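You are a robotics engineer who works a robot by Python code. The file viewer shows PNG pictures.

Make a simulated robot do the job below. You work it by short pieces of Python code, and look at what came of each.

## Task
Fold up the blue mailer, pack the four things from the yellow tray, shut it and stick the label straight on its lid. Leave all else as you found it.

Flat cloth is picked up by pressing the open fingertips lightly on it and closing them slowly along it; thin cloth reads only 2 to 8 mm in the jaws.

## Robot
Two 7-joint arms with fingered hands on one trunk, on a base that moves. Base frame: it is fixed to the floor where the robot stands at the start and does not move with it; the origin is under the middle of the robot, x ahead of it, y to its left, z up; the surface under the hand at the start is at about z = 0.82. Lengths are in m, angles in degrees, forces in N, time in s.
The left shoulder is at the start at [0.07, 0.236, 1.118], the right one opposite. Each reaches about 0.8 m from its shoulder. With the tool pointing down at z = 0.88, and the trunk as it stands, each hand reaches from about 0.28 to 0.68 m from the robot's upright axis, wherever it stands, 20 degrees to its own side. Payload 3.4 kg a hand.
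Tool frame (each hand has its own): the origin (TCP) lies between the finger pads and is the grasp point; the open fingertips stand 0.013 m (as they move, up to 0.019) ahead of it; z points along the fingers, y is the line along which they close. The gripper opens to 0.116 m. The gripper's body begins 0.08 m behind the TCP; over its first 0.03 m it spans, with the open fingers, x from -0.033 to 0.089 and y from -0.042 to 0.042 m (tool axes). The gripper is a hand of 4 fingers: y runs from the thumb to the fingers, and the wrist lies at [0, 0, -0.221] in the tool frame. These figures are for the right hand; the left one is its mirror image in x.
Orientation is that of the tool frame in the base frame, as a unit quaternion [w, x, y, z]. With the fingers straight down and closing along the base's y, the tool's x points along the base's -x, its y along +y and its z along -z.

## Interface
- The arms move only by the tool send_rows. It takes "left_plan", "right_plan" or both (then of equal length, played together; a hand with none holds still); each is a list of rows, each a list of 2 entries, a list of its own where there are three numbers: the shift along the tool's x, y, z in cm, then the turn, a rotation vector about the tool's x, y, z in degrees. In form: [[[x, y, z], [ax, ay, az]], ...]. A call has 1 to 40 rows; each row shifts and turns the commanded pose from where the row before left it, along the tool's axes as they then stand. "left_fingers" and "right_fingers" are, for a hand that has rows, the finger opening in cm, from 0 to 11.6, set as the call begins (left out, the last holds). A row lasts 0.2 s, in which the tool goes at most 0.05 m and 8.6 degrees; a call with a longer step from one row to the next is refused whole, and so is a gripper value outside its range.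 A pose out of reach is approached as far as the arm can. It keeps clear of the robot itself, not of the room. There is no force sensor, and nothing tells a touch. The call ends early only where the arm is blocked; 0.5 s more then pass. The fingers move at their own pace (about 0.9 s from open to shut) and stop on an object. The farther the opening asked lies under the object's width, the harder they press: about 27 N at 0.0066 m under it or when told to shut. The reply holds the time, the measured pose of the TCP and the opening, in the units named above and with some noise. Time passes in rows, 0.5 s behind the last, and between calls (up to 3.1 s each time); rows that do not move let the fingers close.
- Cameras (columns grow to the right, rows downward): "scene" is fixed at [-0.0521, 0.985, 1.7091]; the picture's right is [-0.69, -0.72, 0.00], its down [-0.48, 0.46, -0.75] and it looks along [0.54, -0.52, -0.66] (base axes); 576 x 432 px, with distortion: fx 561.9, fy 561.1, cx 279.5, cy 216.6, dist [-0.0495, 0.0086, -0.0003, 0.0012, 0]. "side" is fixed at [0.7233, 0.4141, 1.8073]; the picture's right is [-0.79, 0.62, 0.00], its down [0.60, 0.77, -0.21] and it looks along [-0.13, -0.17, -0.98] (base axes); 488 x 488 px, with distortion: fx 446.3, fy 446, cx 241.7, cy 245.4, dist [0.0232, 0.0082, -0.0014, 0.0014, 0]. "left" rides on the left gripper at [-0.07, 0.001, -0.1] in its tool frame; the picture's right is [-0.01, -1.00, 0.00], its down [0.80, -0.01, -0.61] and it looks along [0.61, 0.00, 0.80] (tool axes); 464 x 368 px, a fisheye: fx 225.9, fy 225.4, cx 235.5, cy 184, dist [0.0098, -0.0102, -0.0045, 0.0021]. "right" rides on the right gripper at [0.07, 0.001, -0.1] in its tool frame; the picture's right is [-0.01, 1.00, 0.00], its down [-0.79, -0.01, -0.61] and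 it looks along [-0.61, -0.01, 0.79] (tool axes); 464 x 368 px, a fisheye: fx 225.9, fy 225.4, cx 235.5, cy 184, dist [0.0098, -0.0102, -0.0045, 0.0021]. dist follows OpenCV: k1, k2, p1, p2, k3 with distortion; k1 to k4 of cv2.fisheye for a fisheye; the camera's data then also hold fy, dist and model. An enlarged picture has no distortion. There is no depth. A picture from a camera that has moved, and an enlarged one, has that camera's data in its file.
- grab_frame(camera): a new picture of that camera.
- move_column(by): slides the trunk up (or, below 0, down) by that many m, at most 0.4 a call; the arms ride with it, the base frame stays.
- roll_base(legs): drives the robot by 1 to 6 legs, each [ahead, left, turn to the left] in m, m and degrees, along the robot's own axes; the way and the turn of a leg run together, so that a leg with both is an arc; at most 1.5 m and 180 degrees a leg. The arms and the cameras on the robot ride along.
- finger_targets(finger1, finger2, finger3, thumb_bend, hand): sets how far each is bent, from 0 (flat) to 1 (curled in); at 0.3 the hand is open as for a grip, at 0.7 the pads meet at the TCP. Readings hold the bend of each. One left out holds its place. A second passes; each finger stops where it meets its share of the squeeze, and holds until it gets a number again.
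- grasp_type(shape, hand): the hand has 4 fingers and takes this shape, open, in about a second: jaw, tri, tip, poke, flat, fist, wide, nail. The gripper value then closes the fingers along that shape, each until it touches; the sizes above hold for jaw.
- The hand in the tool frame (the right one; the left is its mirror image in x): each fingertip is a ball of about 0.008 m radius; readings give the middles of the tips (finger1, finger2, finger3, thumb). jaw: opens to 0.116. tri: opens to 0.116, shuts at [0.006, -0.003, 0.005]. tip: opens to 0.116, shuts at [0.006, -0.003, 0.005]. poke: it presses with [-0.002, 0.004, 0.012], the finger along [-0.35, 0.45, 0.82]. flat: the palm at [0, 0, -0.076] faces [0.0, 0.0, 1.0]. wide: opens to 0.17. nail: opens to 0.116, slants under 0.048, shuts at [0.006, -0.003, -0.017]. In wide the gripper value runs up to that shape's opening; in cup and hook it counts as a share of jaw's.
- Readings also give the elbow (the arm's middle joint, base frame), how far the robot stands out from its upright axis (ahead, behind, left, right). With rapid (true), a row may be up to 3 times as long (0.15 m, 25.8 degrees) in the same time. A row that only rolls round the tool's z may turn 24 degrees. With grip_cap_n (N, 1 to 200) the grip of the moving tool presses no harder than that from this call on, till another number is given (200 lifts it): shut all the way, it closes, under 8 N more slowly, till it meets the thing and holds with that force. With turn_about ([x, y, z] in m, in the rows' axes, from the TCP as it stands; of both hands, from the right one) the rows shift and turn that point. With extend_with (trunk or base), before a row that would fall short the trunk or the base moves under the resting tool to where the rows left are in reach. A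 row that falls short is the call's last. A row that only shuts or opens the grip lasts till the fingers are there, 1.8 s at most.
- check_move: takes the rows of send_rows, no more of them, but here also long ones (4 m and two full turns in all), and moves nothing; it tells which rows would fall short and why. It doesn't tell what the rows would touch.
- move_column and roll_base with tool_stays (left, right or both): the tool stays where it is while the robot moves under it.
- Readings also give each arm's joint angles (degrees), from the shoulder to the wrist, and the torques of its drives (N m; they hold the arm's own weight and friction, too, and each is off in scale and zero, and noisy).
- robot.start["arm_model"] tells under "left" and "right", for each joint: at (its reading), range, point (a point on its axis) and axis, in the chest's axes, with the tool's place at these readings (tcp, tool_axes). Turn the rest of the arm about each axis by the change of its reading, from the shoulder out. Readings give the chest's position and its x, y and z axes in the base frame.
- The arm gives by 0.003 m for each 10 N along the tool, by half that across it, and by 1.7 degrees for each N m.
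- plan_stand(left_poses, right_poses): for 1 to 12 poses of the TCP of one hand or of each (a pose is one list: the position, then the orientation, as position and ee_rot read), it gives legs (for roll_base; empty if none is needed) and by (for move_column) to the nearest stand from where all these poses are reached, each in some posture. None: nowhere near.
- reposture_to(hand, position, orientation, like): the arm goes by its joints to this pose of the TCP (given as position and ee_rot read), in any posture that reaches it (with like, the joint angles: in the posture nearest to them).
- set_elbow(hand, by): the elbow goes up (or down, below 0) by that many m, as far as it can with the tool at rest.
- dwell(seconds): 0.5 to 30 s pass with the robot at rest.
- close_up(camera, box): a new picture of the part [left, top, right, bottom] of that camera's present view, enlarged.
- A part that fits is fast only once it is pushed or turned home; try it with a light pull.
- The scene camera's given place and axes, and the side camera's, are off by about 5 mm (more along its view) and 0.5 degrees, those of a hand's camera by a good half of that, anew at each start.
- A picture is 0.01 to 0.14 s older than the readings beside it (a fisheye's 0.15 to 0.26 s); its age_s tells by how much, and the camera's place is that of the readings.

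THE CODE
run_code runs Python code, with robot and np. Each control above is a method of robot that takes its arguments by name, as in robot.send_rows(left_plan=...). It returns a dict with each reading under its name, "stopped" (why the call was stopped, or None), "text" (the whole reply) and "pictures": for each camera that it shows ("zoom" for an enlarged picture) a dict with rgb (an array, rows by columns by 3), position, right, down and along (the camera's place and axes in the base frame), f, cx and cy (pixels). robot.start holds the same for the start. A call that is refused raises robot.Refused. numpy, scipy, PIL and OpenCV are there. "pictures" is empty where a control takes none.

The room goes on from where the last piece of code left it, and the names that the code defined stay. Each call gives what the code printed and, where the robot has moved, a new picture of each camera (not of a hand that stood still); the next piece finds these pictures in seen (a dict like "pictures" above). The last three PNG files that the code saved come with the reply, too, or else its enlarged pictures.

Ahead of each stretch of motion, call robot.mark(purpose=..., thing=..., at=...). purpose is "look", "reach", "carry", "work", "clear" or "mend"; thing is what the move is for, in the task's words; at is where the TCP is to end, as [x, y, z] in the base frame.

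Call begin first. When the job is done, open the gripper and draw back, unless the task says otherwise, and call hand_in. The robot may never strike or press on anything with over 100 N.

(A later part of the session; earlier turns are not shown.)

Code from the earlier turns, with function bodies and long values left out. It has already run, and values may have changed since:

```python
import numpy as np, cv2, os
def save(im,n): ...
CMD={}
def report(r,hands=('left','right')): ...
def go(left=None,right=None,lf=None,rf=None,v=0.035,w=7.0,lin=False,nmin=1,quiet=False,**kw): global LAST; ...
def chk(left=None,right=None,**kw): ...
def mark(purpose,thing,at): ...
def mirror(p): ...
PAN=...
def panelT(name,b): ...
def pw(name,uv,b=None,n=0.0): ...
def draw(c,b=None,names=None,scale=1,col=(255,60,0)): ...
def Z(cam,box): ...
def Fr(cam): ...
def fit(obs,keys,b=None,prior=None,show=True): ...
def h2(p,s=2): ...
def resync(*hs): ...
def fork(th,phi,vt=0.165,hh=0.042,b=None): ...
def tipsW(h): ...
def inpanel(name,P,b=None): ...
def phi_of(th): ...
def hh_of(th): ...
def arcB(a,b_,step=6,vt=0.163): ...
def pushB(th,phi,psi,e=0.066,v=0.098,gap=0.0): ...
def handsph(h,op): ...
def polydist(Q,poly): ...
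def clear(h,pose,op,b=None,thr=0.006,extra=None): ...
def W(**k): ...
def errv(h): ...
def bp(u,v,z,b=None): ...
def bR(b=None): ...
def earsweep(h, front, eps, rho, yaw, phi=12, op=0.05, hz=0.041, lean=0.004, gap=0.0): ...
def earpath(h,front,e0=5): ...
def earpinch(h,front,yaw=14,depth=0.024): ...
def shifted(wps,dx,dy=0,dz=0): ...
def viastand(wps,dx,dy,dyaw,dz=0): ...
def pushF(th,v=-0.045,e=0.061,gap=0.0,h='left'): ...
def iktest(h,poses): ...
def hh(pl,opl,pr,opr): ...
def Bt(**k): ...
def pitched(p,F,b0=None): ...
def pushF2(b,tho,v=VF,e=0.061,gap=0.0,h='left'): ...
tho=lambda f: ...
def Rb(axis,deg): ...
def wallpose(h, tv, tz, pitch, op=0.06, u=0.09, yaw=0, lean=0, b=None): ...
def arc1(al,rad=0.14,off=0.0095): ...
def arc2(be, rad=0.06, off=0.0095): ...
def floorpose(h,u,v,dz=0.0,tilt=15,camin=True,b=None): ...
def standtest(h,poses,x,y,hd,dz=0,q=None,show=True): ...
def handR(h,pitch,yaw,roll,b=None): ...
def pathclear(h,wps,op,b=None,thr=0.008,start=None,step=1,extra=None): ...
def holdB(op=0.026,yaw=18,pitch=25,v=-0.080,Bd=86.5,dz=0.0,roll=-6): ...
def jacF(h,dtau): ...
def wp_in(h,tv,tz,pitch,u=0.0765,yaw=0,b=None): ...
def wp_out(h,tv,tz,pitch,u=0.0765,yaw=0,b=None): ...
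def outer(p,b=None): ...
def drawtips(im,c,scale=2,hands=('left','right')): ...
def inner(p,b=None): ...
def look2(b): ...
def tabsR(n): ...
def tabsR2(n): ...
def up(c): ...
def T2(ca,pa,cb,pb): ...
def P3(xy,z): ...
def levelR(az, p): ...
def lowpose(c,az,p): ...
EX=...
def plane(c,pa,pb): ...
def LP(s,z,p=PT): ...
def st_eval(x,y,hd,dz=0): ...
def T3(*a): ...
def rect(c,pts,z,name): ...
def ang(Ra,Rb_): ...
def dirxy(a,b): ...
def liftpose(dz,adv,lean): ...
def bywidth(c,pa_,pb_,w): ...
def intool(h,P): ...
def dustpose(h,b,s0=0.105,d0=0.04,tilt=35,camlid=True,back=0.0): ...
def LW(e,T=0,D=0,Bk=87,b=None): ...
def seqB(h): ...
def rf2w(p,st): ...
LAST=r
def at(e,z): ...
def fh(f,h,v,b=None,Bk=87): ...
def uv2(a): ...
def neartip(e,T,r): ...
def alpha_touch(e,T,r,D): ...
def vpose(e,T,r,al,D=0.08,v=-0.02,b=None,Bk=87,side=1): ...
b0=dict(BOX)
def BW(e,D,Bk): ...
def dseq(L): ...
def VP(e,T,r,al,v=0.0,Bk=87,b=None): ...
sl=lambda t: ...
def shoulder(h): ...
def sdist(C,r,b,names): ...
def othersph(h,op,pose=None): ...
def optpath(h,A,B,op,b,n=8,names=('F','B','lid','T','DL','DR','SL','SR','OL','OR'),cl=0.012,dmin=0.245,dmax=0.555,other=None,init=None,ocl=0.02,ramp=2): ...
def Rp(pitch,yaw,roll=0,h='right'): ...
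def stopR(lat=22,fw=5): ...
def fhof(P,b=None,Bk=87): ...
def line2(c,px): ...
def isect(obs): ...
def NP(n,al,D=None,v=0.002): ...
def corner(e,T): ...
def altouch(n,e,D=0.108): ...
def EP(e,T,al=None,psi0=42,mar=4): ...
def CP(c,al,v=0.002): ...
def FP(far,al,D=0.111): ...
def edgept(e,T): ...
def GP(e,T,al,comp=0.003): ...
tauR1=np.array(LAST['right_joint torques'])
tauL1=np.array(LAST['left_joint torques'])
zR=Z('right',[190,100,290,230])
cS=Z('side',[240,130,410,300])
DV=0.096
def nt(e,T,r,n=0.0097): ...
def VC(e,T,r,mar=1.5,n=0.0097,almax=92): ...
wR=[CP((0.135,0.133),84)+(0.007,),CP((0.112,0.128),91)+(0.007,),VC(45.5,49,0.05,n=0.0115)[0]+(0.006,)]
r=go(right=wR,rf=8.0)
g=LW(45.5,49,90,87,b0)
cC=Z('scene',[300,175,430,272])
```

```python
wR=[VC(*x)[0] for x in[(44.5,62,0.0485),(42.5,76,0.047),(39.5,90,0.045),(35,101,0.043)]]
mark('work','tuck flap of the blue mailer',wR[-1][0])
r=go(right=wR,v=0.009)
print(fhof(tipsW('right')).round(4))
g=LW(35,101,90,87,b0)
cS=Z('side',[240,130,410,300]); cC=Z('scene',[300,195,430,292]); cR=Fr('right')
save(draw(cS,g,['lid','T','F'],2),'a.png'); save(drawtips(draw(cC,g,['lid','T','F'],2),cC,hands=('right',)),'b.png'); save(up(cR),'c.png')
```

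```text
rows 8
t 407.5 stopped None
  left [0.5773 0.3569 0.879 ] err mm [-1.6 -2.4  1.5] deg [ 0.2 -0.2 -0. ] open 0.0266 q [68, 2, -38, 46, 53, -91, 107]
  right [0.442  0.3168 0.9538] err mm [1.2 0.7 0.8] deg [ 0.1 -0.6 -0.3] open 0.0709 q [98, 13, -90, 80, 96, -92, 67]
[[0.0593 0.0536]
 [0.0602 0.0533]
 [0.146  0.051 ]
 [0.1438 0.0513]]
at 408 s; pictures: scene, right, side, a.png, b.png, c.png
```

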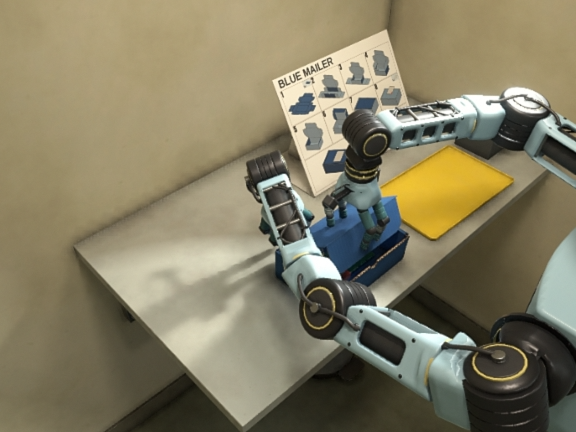

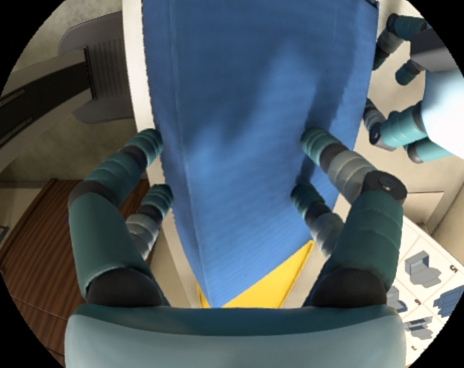

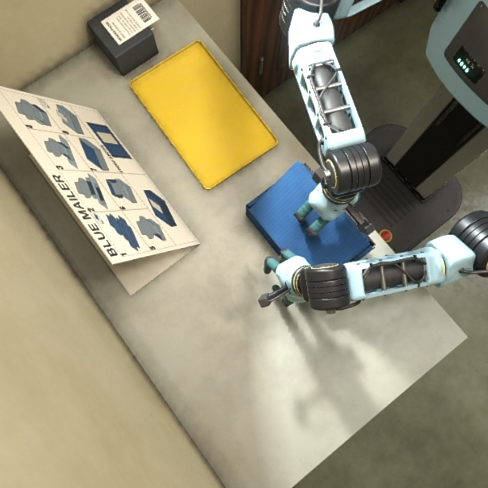

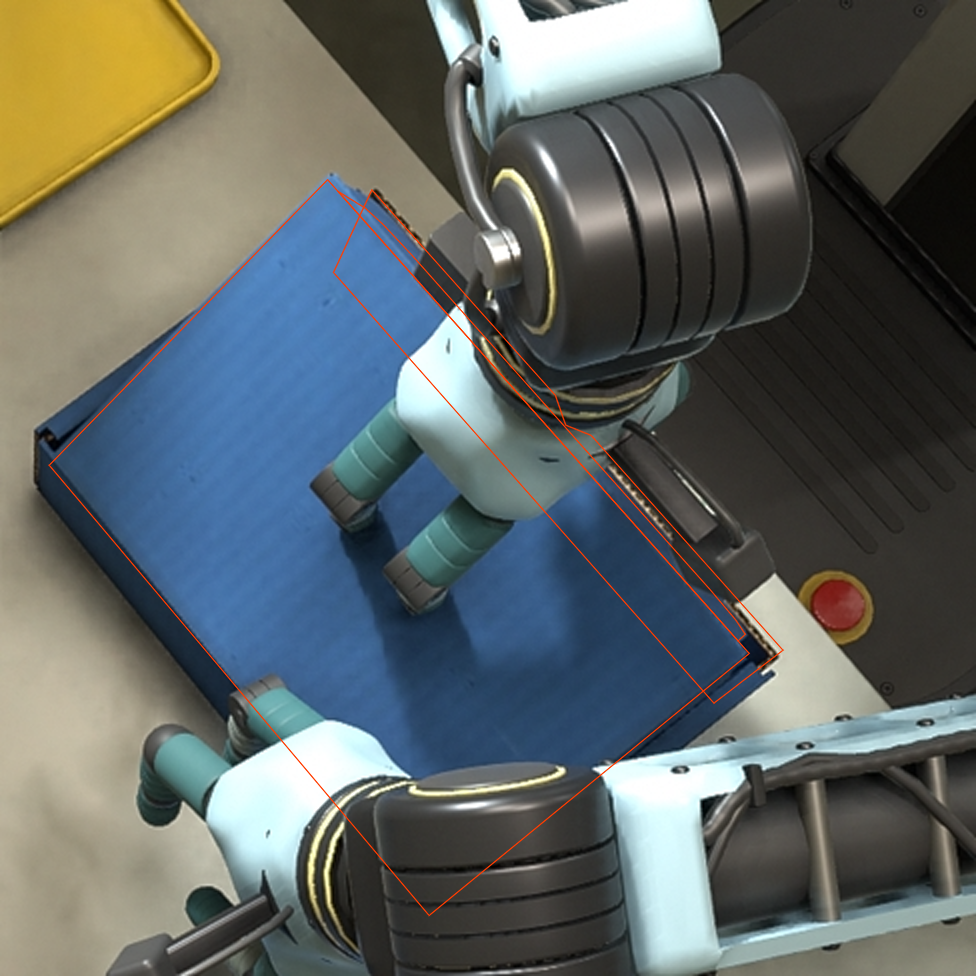

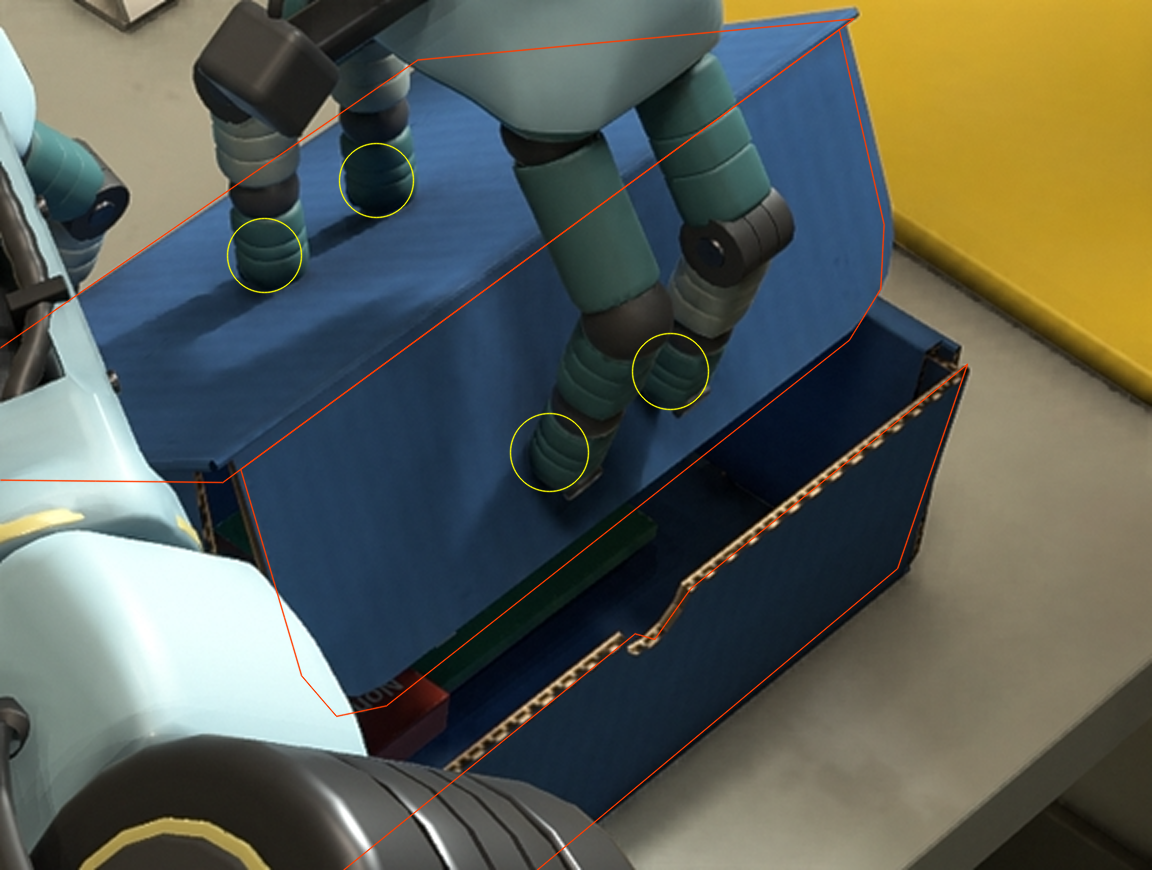

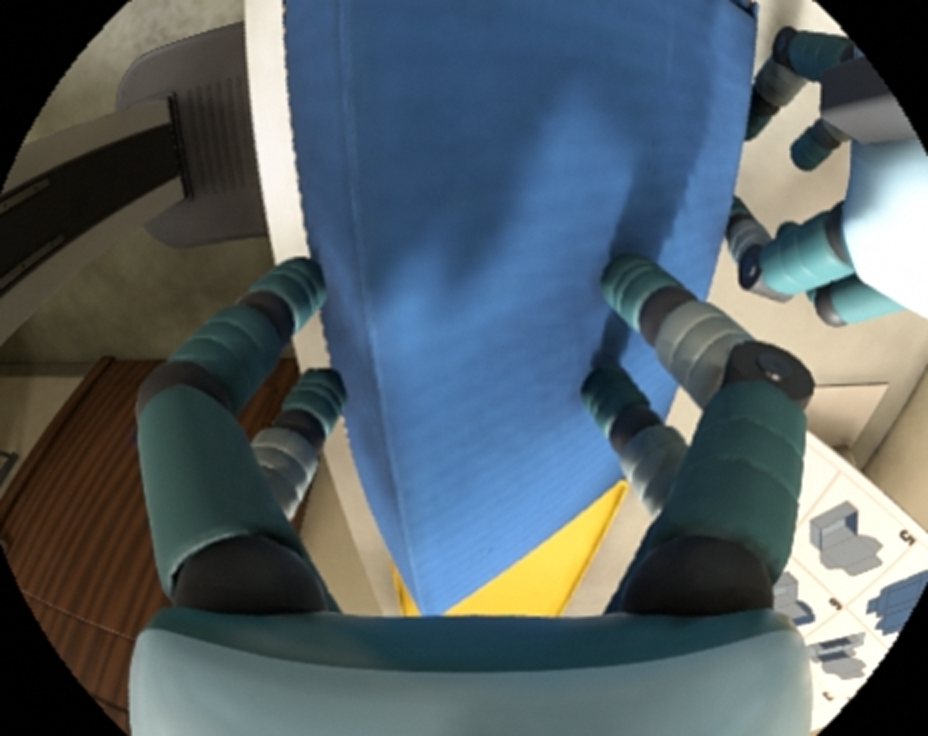

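```python
hp=fh(0,0,0,b0,87); hax=bR(b0)@np.array([0,1.0,0]); pr,Rr=CMD['right']
def hrot(d): Q=Rb(hax,-d); return hp+Q@(pr-hp),Q@Rr
print(fhof(hrot(14)[0]),fhof(pr))
wR=[hrot(d) for d in(3.5,7,10.5,13.5)]
tauR2=np.array(LAST['right_joint torques'])
mark('work','lid and tuck flap of the blue mailer',wR[-1][0])
r=go(right=wR,w=2.8,lin=True)
print(fhof(tipsW('right')).round(4),jacF('right',np.array(r['right_joint torques'])-tauR2).round(1))
g=LW(22.5,102,90,87,b0)
cS=Z('side',[240,130,410,300]); cC=Z('scene',[300,205,430,302])
save(draw(cS,g,['lid','T','F'],2),'a.png'); save(drawtips(draw(cC,g,['lid','T','F'],2),cC,hands=('right',)),'b.png')
```

```text
[0.1124 0.0303] [0.1017 0.0566]
rows 5
t 409.1 stopped None
  left [0.5776 0.3572 0.8788] err mm [-1.3 -2.1  1.3] deg [ 0.2 -0.2 -0. ] open 0.027 q [68, 2, -38, 46, 53, -91, 107]
  right [0.4316 0.3162 0.9262] err mm [ 1.2  0.3 -1.5] deg [ 0.1 -0.  -0.2] open 0.0768 q [99, 18, -95, 97, 84, -84, 79]
[[0.0658 0.0357]
 [0.0659 0.036 ]
 [0.1575 0.014 ]
 [0.1566 0.0146]] [-2.1 -0.3 -1.5]
at 409 s; pictures: scene, right, side, a.png, b.png
```

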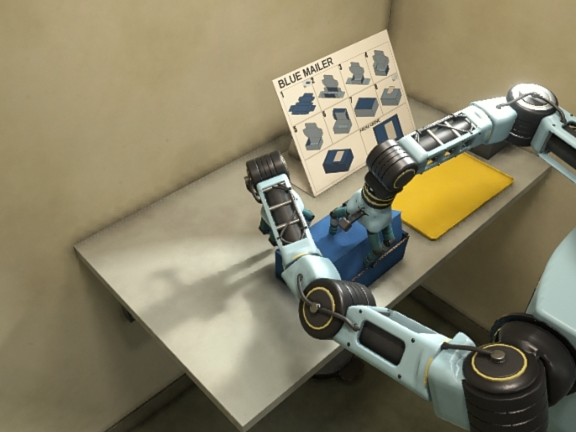

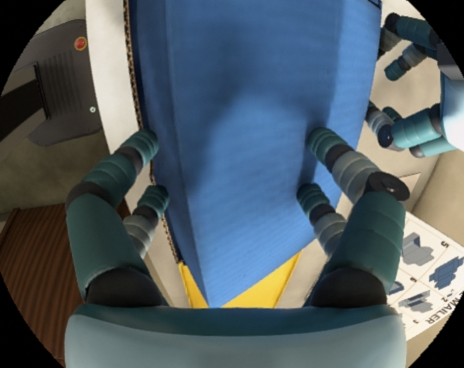

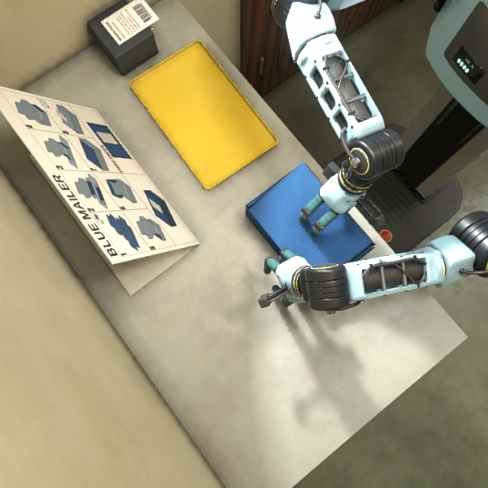

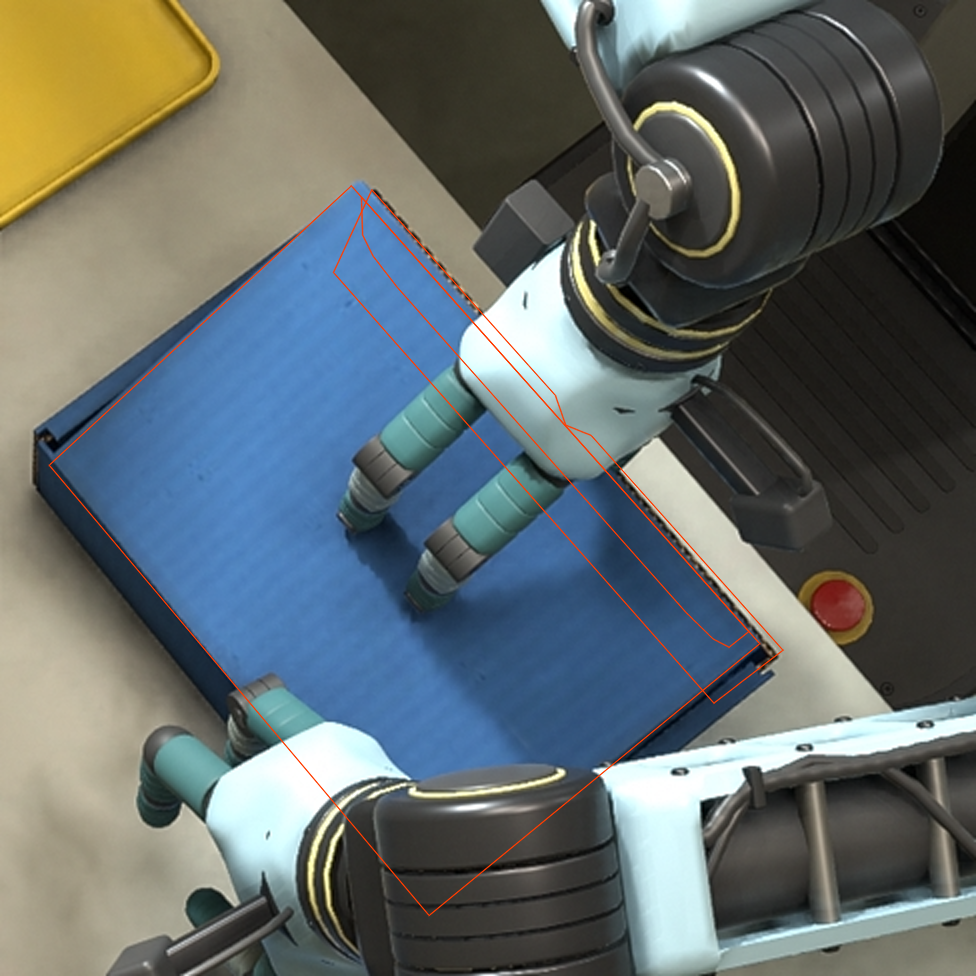

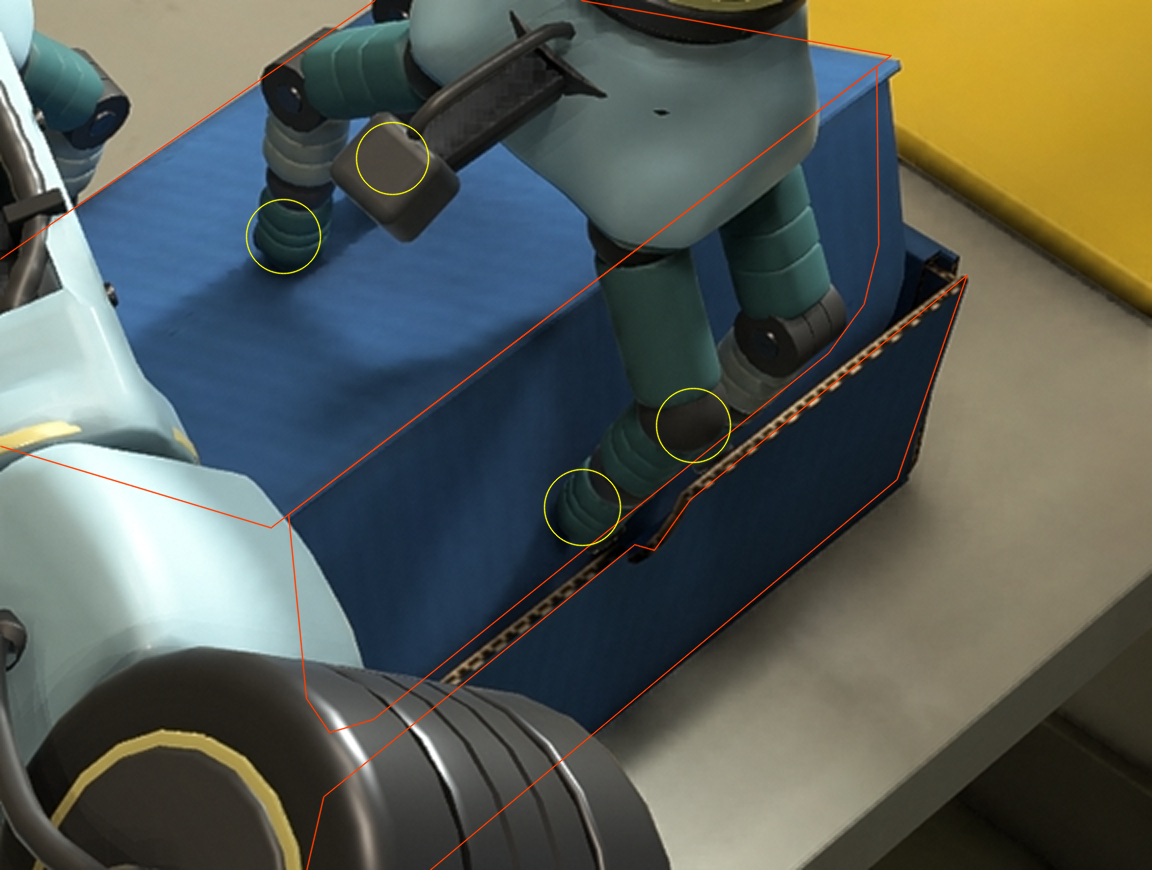

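```python
def LPp(a,e,al,n=0.0095): return FP(a*uv2(e)+n*uv2(e+90),al,0.095)
wR=[LPp(0.093,19.5,84),LPp(0.105,12,88),LPp(0.112,4,90),LPp(0.113,-1.0,90)+(0.005,)]
mark('work','lid of the blue mailer',wR[-1][0])
r=go(right=wR,v=0.011,w=5)
print(fhof(tipsW('right')).round(4),jacF('right',np.array(r['right_joint torques'])-tauR2).round(1))
g=LW(0,90,90,87,b0)
cS=Z('side',[240,150,400,310]); cC=Z('scene',[300,205,430,302])
save(draw(cS,g,['lid','F'],2),'a.png'); save(drawtips(draw(cC,g,['lid','F'],2),cC,hands=('right',)),'b.png')
```

```text
rows 7
t 411.1 stopped None
  left [0.5776 0.357  0.8787] err mm [-1.3 -2.3  1.2] deg [ 0.2 -0.2 -0. ] open 0.0265 q [68, 2, -38, 46, 53, -91, 107]
  right [0.3849 0.3163 0.9094] err mm [3.  1.2 0.5] deg [ 0.2 -0.5  0.1] open 0.0779 q [95, 18, -93, 96, 94, -88, 78]
[[0.1107 0.0073]
 [0.1104 0.0085]
 [0.2053 0.0091]
 [0.2057 0.0091]] [ 2.4 -1.   0.5]
at 411 s; pictures: scene, right, side, a.png, b.png
```

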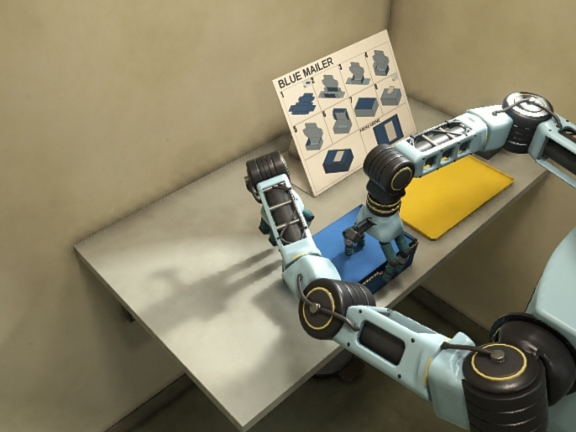

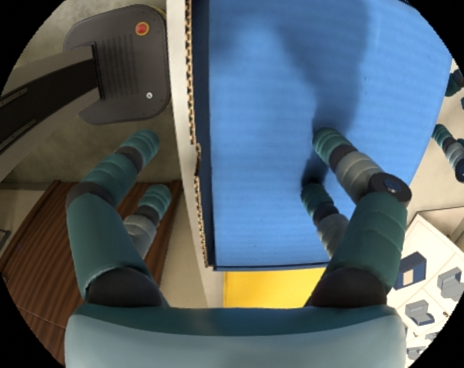

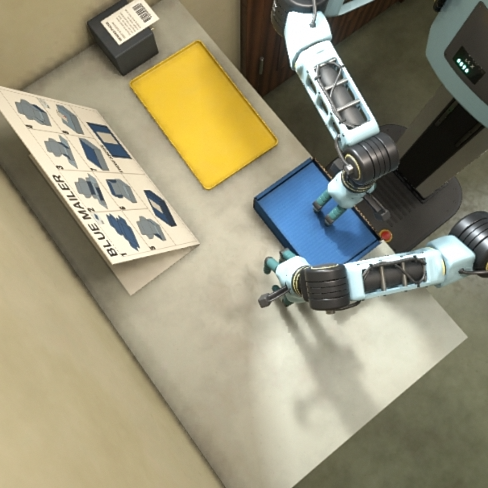

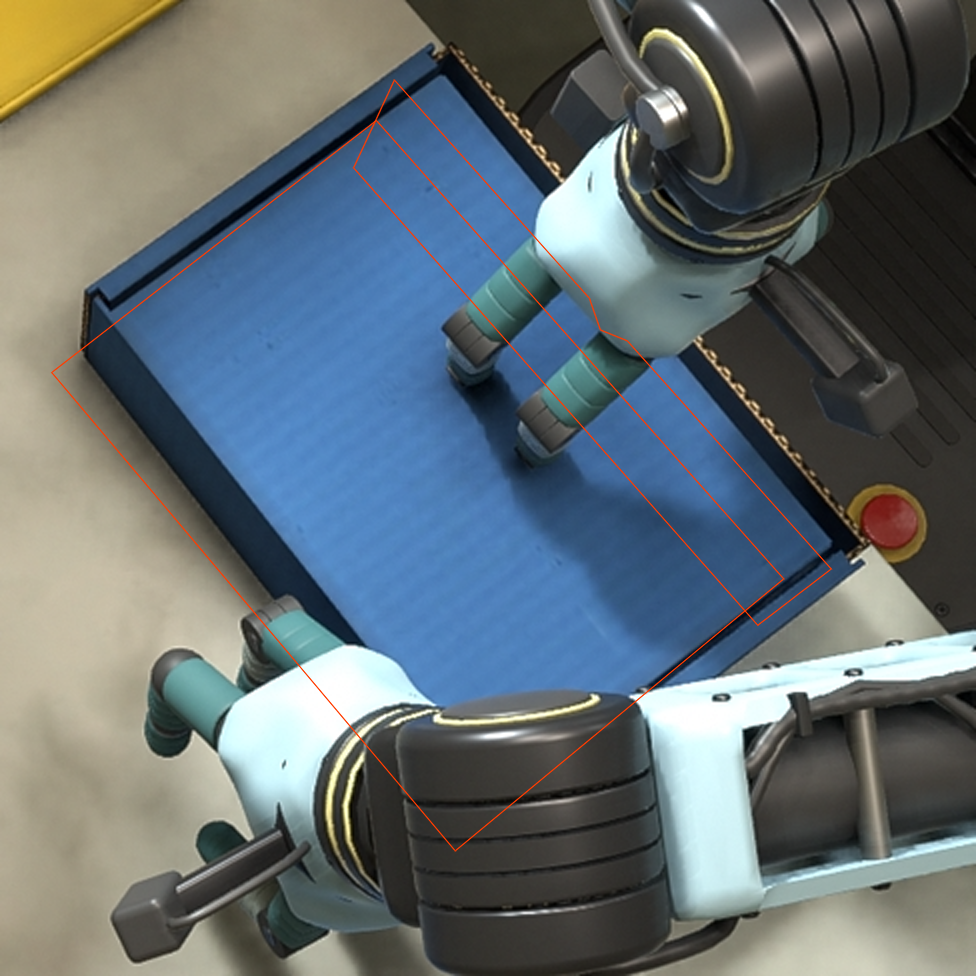

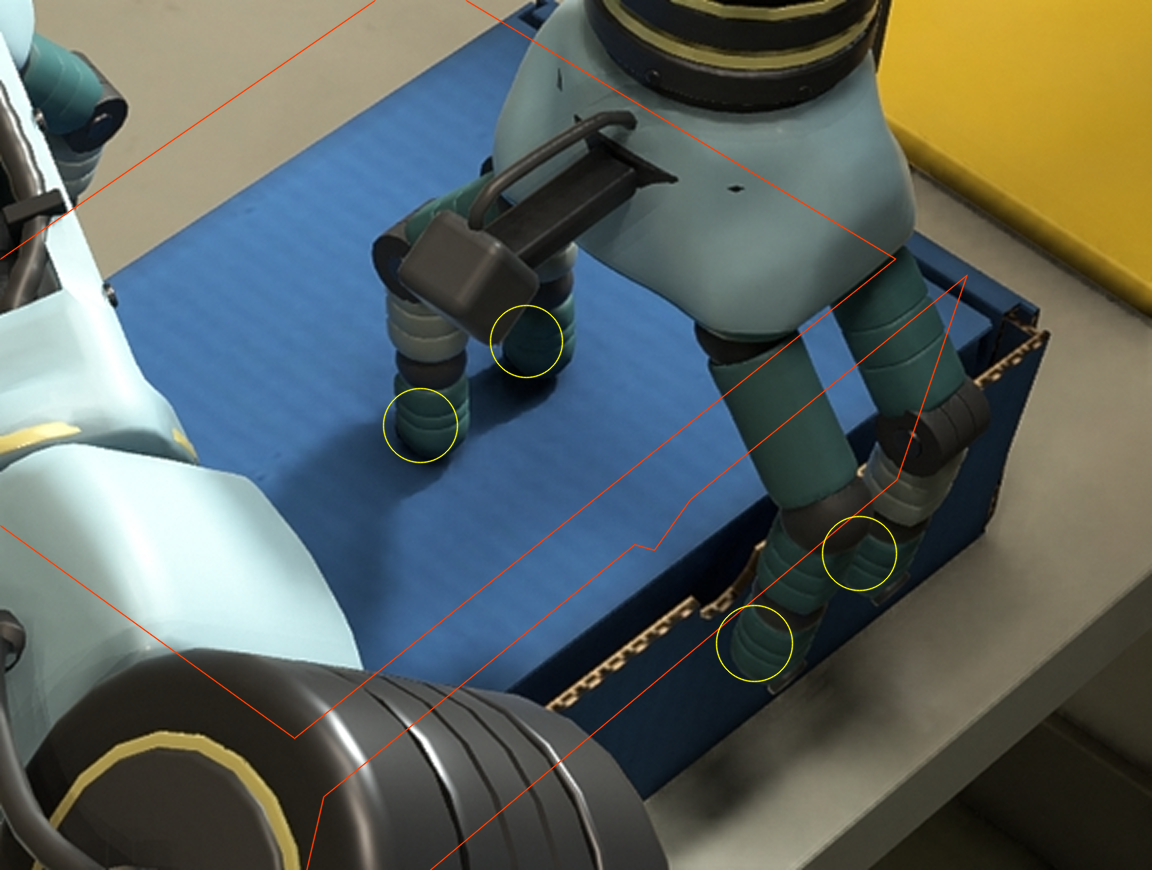

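```python
pr,Rr=CMD['right']; pl,Rl=CMD['left']
wR=[(pr+[0.001,0,0.012],Rr,0.006),(pr+[0.005,-0.035,0.055],Rb([0,1,0],-8)@Rr,0.025)]
pWL=np.array([0.51,0.50,0.975]); RWL=stopR(8,4)
wL=[(pl+[0.003,0.02,0.05],Rl,0.025),(pWL,RWL,0.035)]
mark('clear','lid of the blue mailer',wR[-1][0])
r=go(left=wL,right=wR)
cS=Z('side',[240,145,400,305]); cC=Z('scene',[275,195,435,335]); cR=Fr('right')
save(up(cS),'a.png'); save(up(cC),'b.png'); save(up(cR),'c.png')
```

```text
rows 7
t 413.2 stopped None
  left [0.5116 0.4994 0.9763] err mm [ 1.6 -0.6  1.3] deg [ 0.2 -0.2  0.1] open 0.0265 q [71, 30, -46, 80, 68, -111, 130]
  right [0.3877 0.2814 0.9623] err mm [ 0.8  1.3 -1.6] deg [ 0.1 -0.2  0.1] open 0.0793 q [102, 26, -91, 106, 93, -89, 79]
at 413 s; pictures: scene, right, left, side, a.png, b.png, c.png
```

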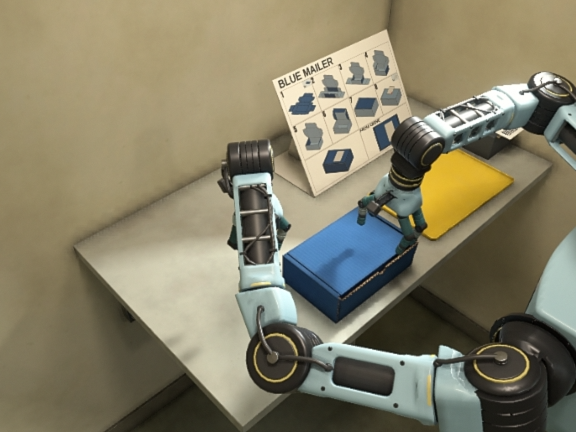

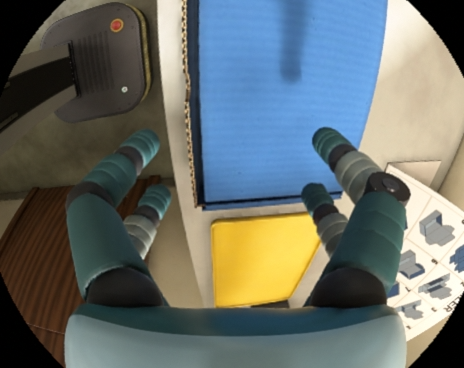

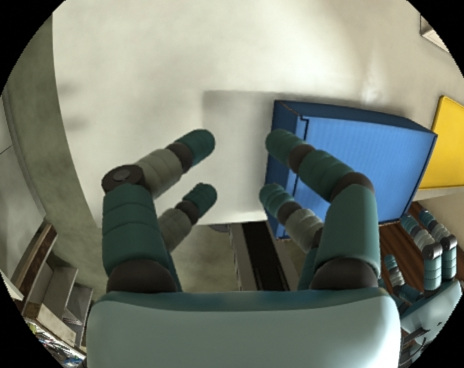

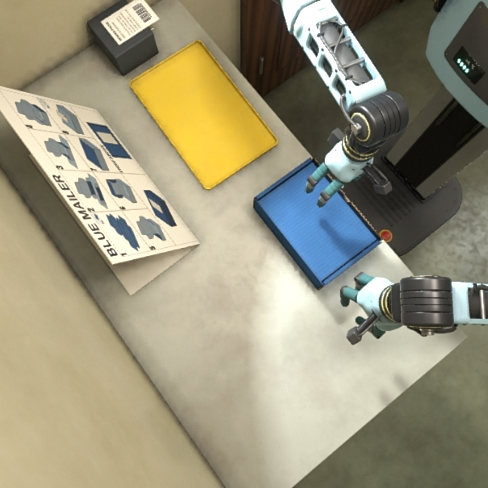

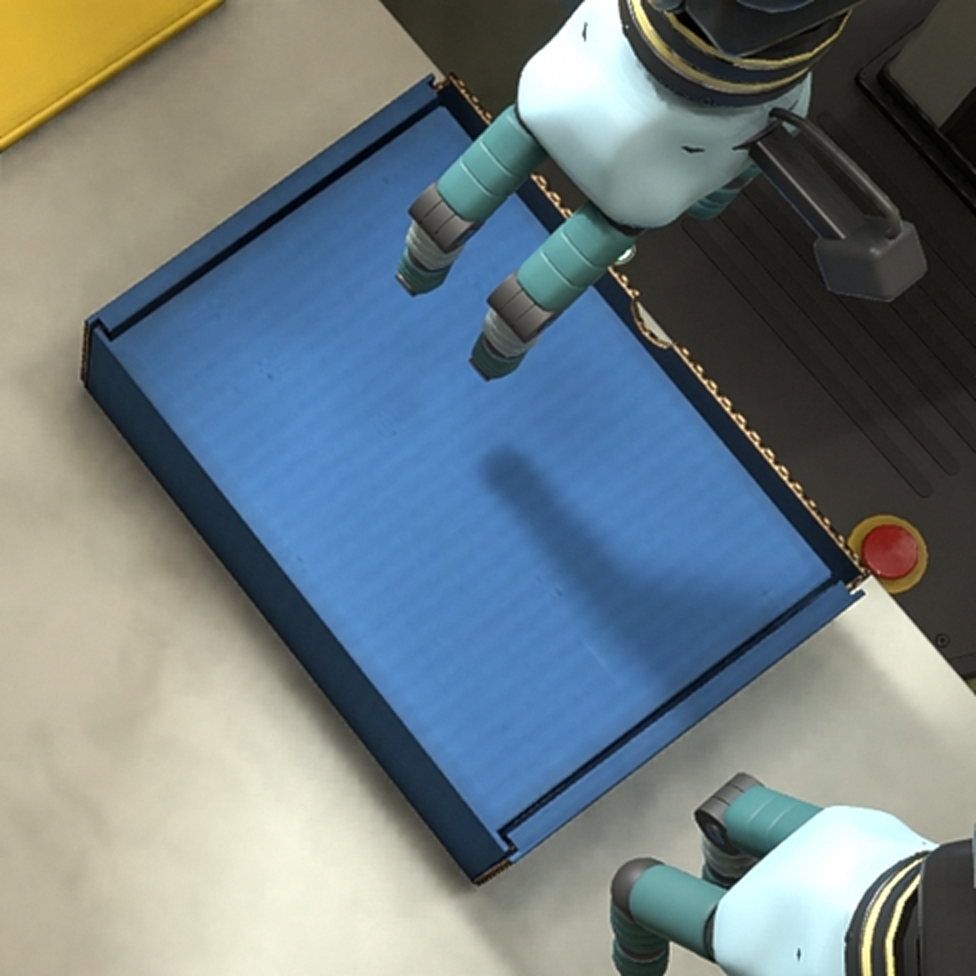

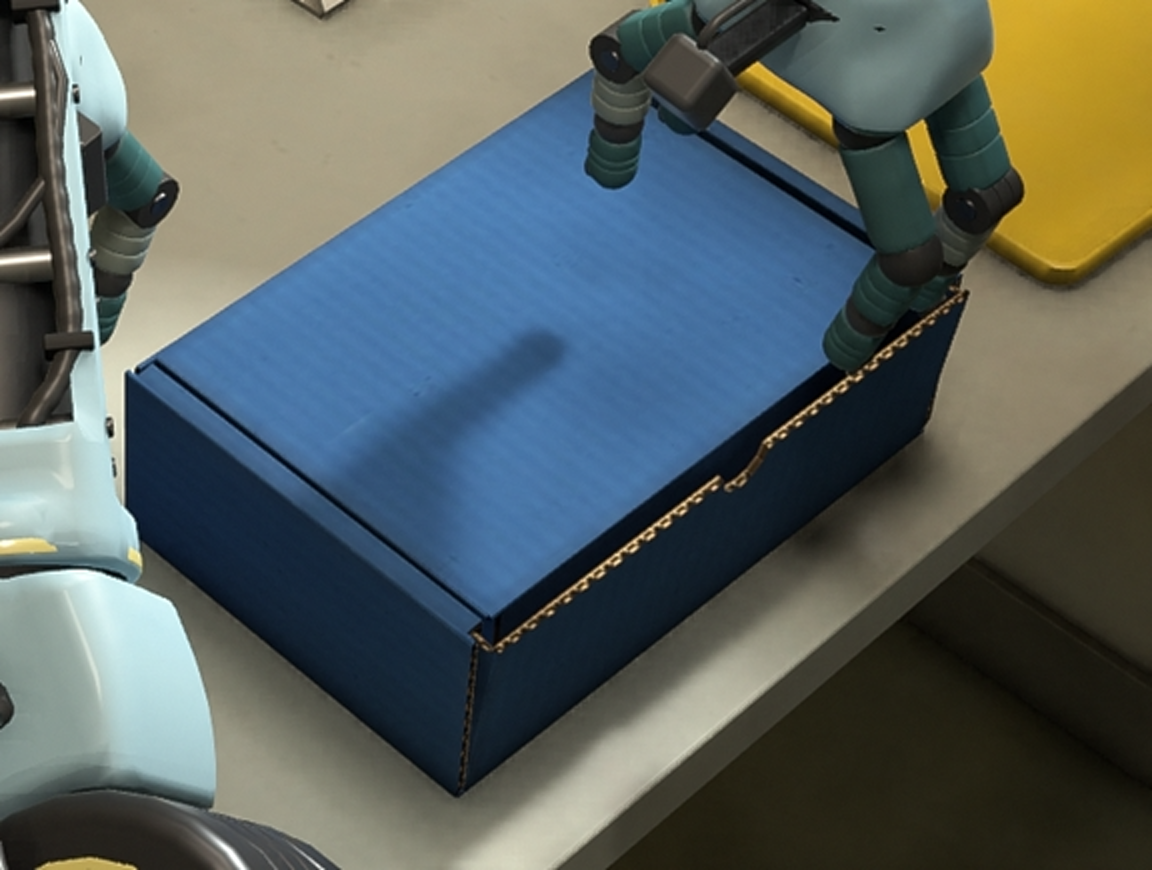

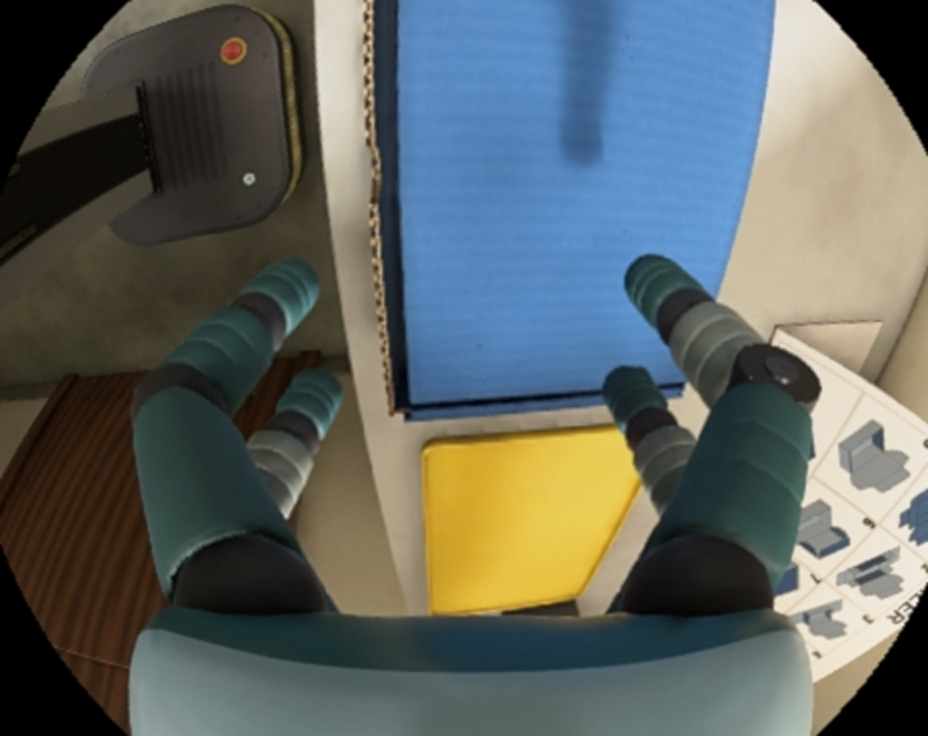

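```python
S=Fr('side'); C=Fr('scene')
save(up(S),'a_side.png'); save(up(C),'a_scene.png')
```

```text
at 413 s; pictures: a_side.png, a_scene.png
```

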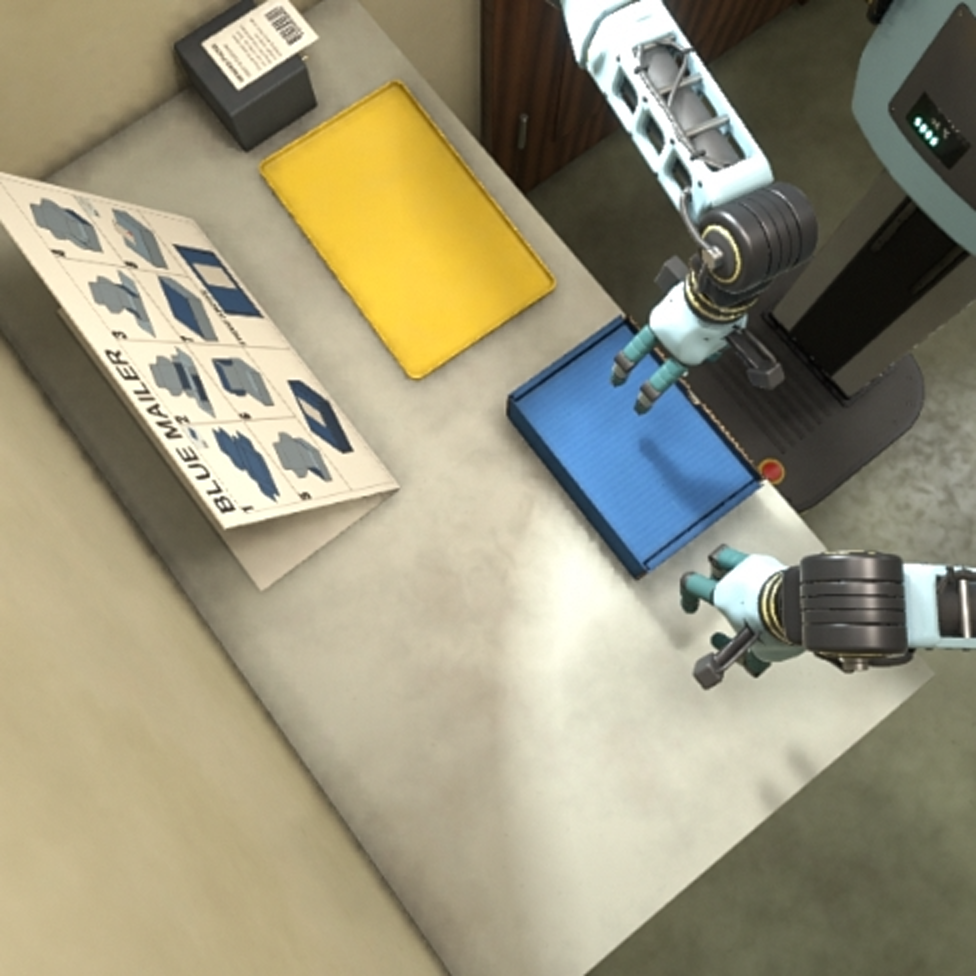

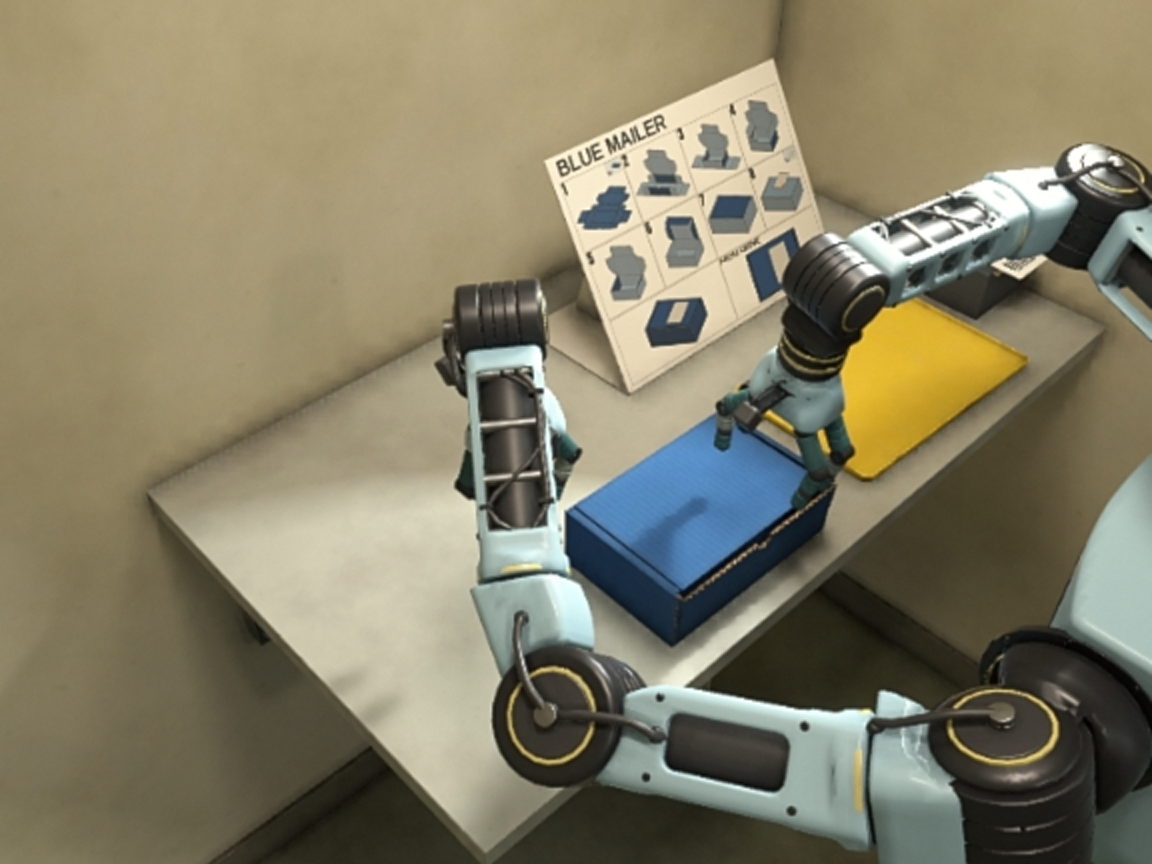

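```python
cS=Z('side',[240,145,400,305]); cC=Z('scene',[275,195,435,335]); cK=Z('side',[70,105,195,240])
save(up(cS),'a1.png'); save(up(cC),'a2.png'); save(np.ascontiguousarray(np.rot90(up(cK),-1)),'a3.png')
print(cS['rgb'].shape,cC['rgb'].shape)
print(PAN.keys()); 
for k in PAN: print(k,PAN[k][0],np.round(PAN[k][2],4).tolist())
print(b0); print(EX)
```

```text
(488, 488, 3) (435, 576, 3)
dict_keys(['base', 'F', 'B', 'lid', 'T', 'FEL', 'BEL', 'OL', 'SL', 'IL', 'DL', 'FER', 'BER', 'OR', 'SR', 'IR', 'DR'])
base None [[0.0, -0.1182], [0.153, -0.1182], [0.153, 0.1182], [0.0, 0.1182]]
F base [[0.0, -0.1152], [0.0, 0.1152], [-0.075, 0.1152], [-0.075, 0.01], [-0.065, 0.0], [-0.075, -0.01], [-0.075, -0.1152]]
B base [[0.153, -0.1152], [0.153, 0.1152], [0.228, 0.1152], [0.228, -0.1152]]
lid B [[0.228, -0.1075], [0.228, 0.1075], [0.377, 0.1075], [0.377, -0.1075]]
T lid [[0.377, -0.102], [0.377, 0.102], [0.428, 0.102], [0.442, 0.096], [0.448, 0.082], [0.448, -0.082], [0.442, -0.096], [0.428, -0.102]]
FEL F [[-0.003, 0.1152], [-0.003, 0.1832], [-0.007, 0.187], [-0.057, 0.187], [-0.07, 0.162], [-0.073, 0.1152]]
BEL B [[0.156, 0.1152], [0.156, 0.1832], [0.16, 0.187], [0.21, 0.187], [0.223, 0.162], [0.226, 0.1152]]
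OL base [[-0.001, 0.1182], [-0.001, 0.1932], [0.154, 0.1932], [0.154, 0.1182]]
SL OL [[0.003, 0.1932], [0.003, 0.1996], [0.15, 0.1996], [0.15, 0.1932]]
IL SL [[0.003, 0.1996], [0.006, 0.2724], [0.022, 0.2724], [0.024, 0.2754], [0.05, 0.2754], [0.052, 0.2724], [0.103, 0.2724], [0.105, 0.2754], [0.131, 0.2754], [0.133, 0.2724], [0.147, 0.2724], [0.15, 0.1996]]
DL lid [[0.231, 0.1075], [0.233, 0.119], [0.239, 0.13], [0.252, 0.144], [0.27, 0.158], [0.294, 0.1725], [0.347, 0.1725], [0.37, 0.1075]]
FER F [[-0.003, -0.1152], [-0.003, -0.1832], [-0.007, -0.187], [-0.057, -0.187], [-0.07, -0.162], [-0.073, -0.1152]]
BER B [[0.156, -0.1152], [0.156, -0.1832], [0.16, -0.187], [0.21, -0.187], [0.223, -0.162], [0.226, -0.1152]]
OR base [[-0.001, -0.1182], [-0.001, -0.1932], [0.154, -0.1932], [0.154, -0.1182]]
SR OR [[0.003, -0.1932], [0.003, -0.1996], [0.15, -0.1996], [0.15, -0.1932]]
IR SR [[0.003, -0.1996], [0.006, -0.2724], [0.022, -0.2724], [0.024, -0.2754], [0.05, -0.2754], [0.052, -0.2724], [0.103, -0.2724], [0.105, -0.2754], [0.131, -0.2754], [0.133, -0.2724], [0.147, -0.2724], [0.15, -0.1996]]
DR lid [[0.231, -0.1075], [0.233, -0.119], [0.239, -0.13], [0.252, -0.144], [0.27, -0.158], [0.294, -0.1725], [0.347, -0.1725], [0.37, -0.1075]]
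{'F': 84.5, 'B': 85, 'lid': 1.5, 'T': 0.0, 'FEL': 90, 'BEL': 90, 'OL': 90, 'SL': 90, 'IL': 90, 'DL': 0, 'FER': 90, 'BER': 90, 'OR': 90, 'SR': 90, 'IR': 90, 'DR': 0.5, 'x': np.float64(0.38561755654941526), 'y': np.float64(0.31317758768951043), 'yaw': np.float64(0.9168274855569906), 'z': np.float64(0.8215), 'pitch': 0, 'roll': 0}
{'chg': (array([ 0.371, -0.123,  0.82 ]), array([ 0.419, -0.07 ,  0.844])), 'red': (array([0.4 , 0.04, 0.82]), array([0.49 , 0.095, 0.835])), 'rimfar': (array([ 0.562, -0.235,  0.82 ]), array([0.57 , 0.105, 0.835])), 'disp': (array([ 0.418, -0.385,  0.82 ]), array([ 0.561, -0.265,  0.897])), 'floor': (array([ 0.36 , -0.235,  0.82 ]), array([0.57  , 0.105 , 0.8237])), 'pack': (array([ 0.45 , -0.187,  0.82 ]), array([ 0.523, -0.036,  0.828]))}
at 413 s; pictures: a1.png, a2.png, a3.png
```

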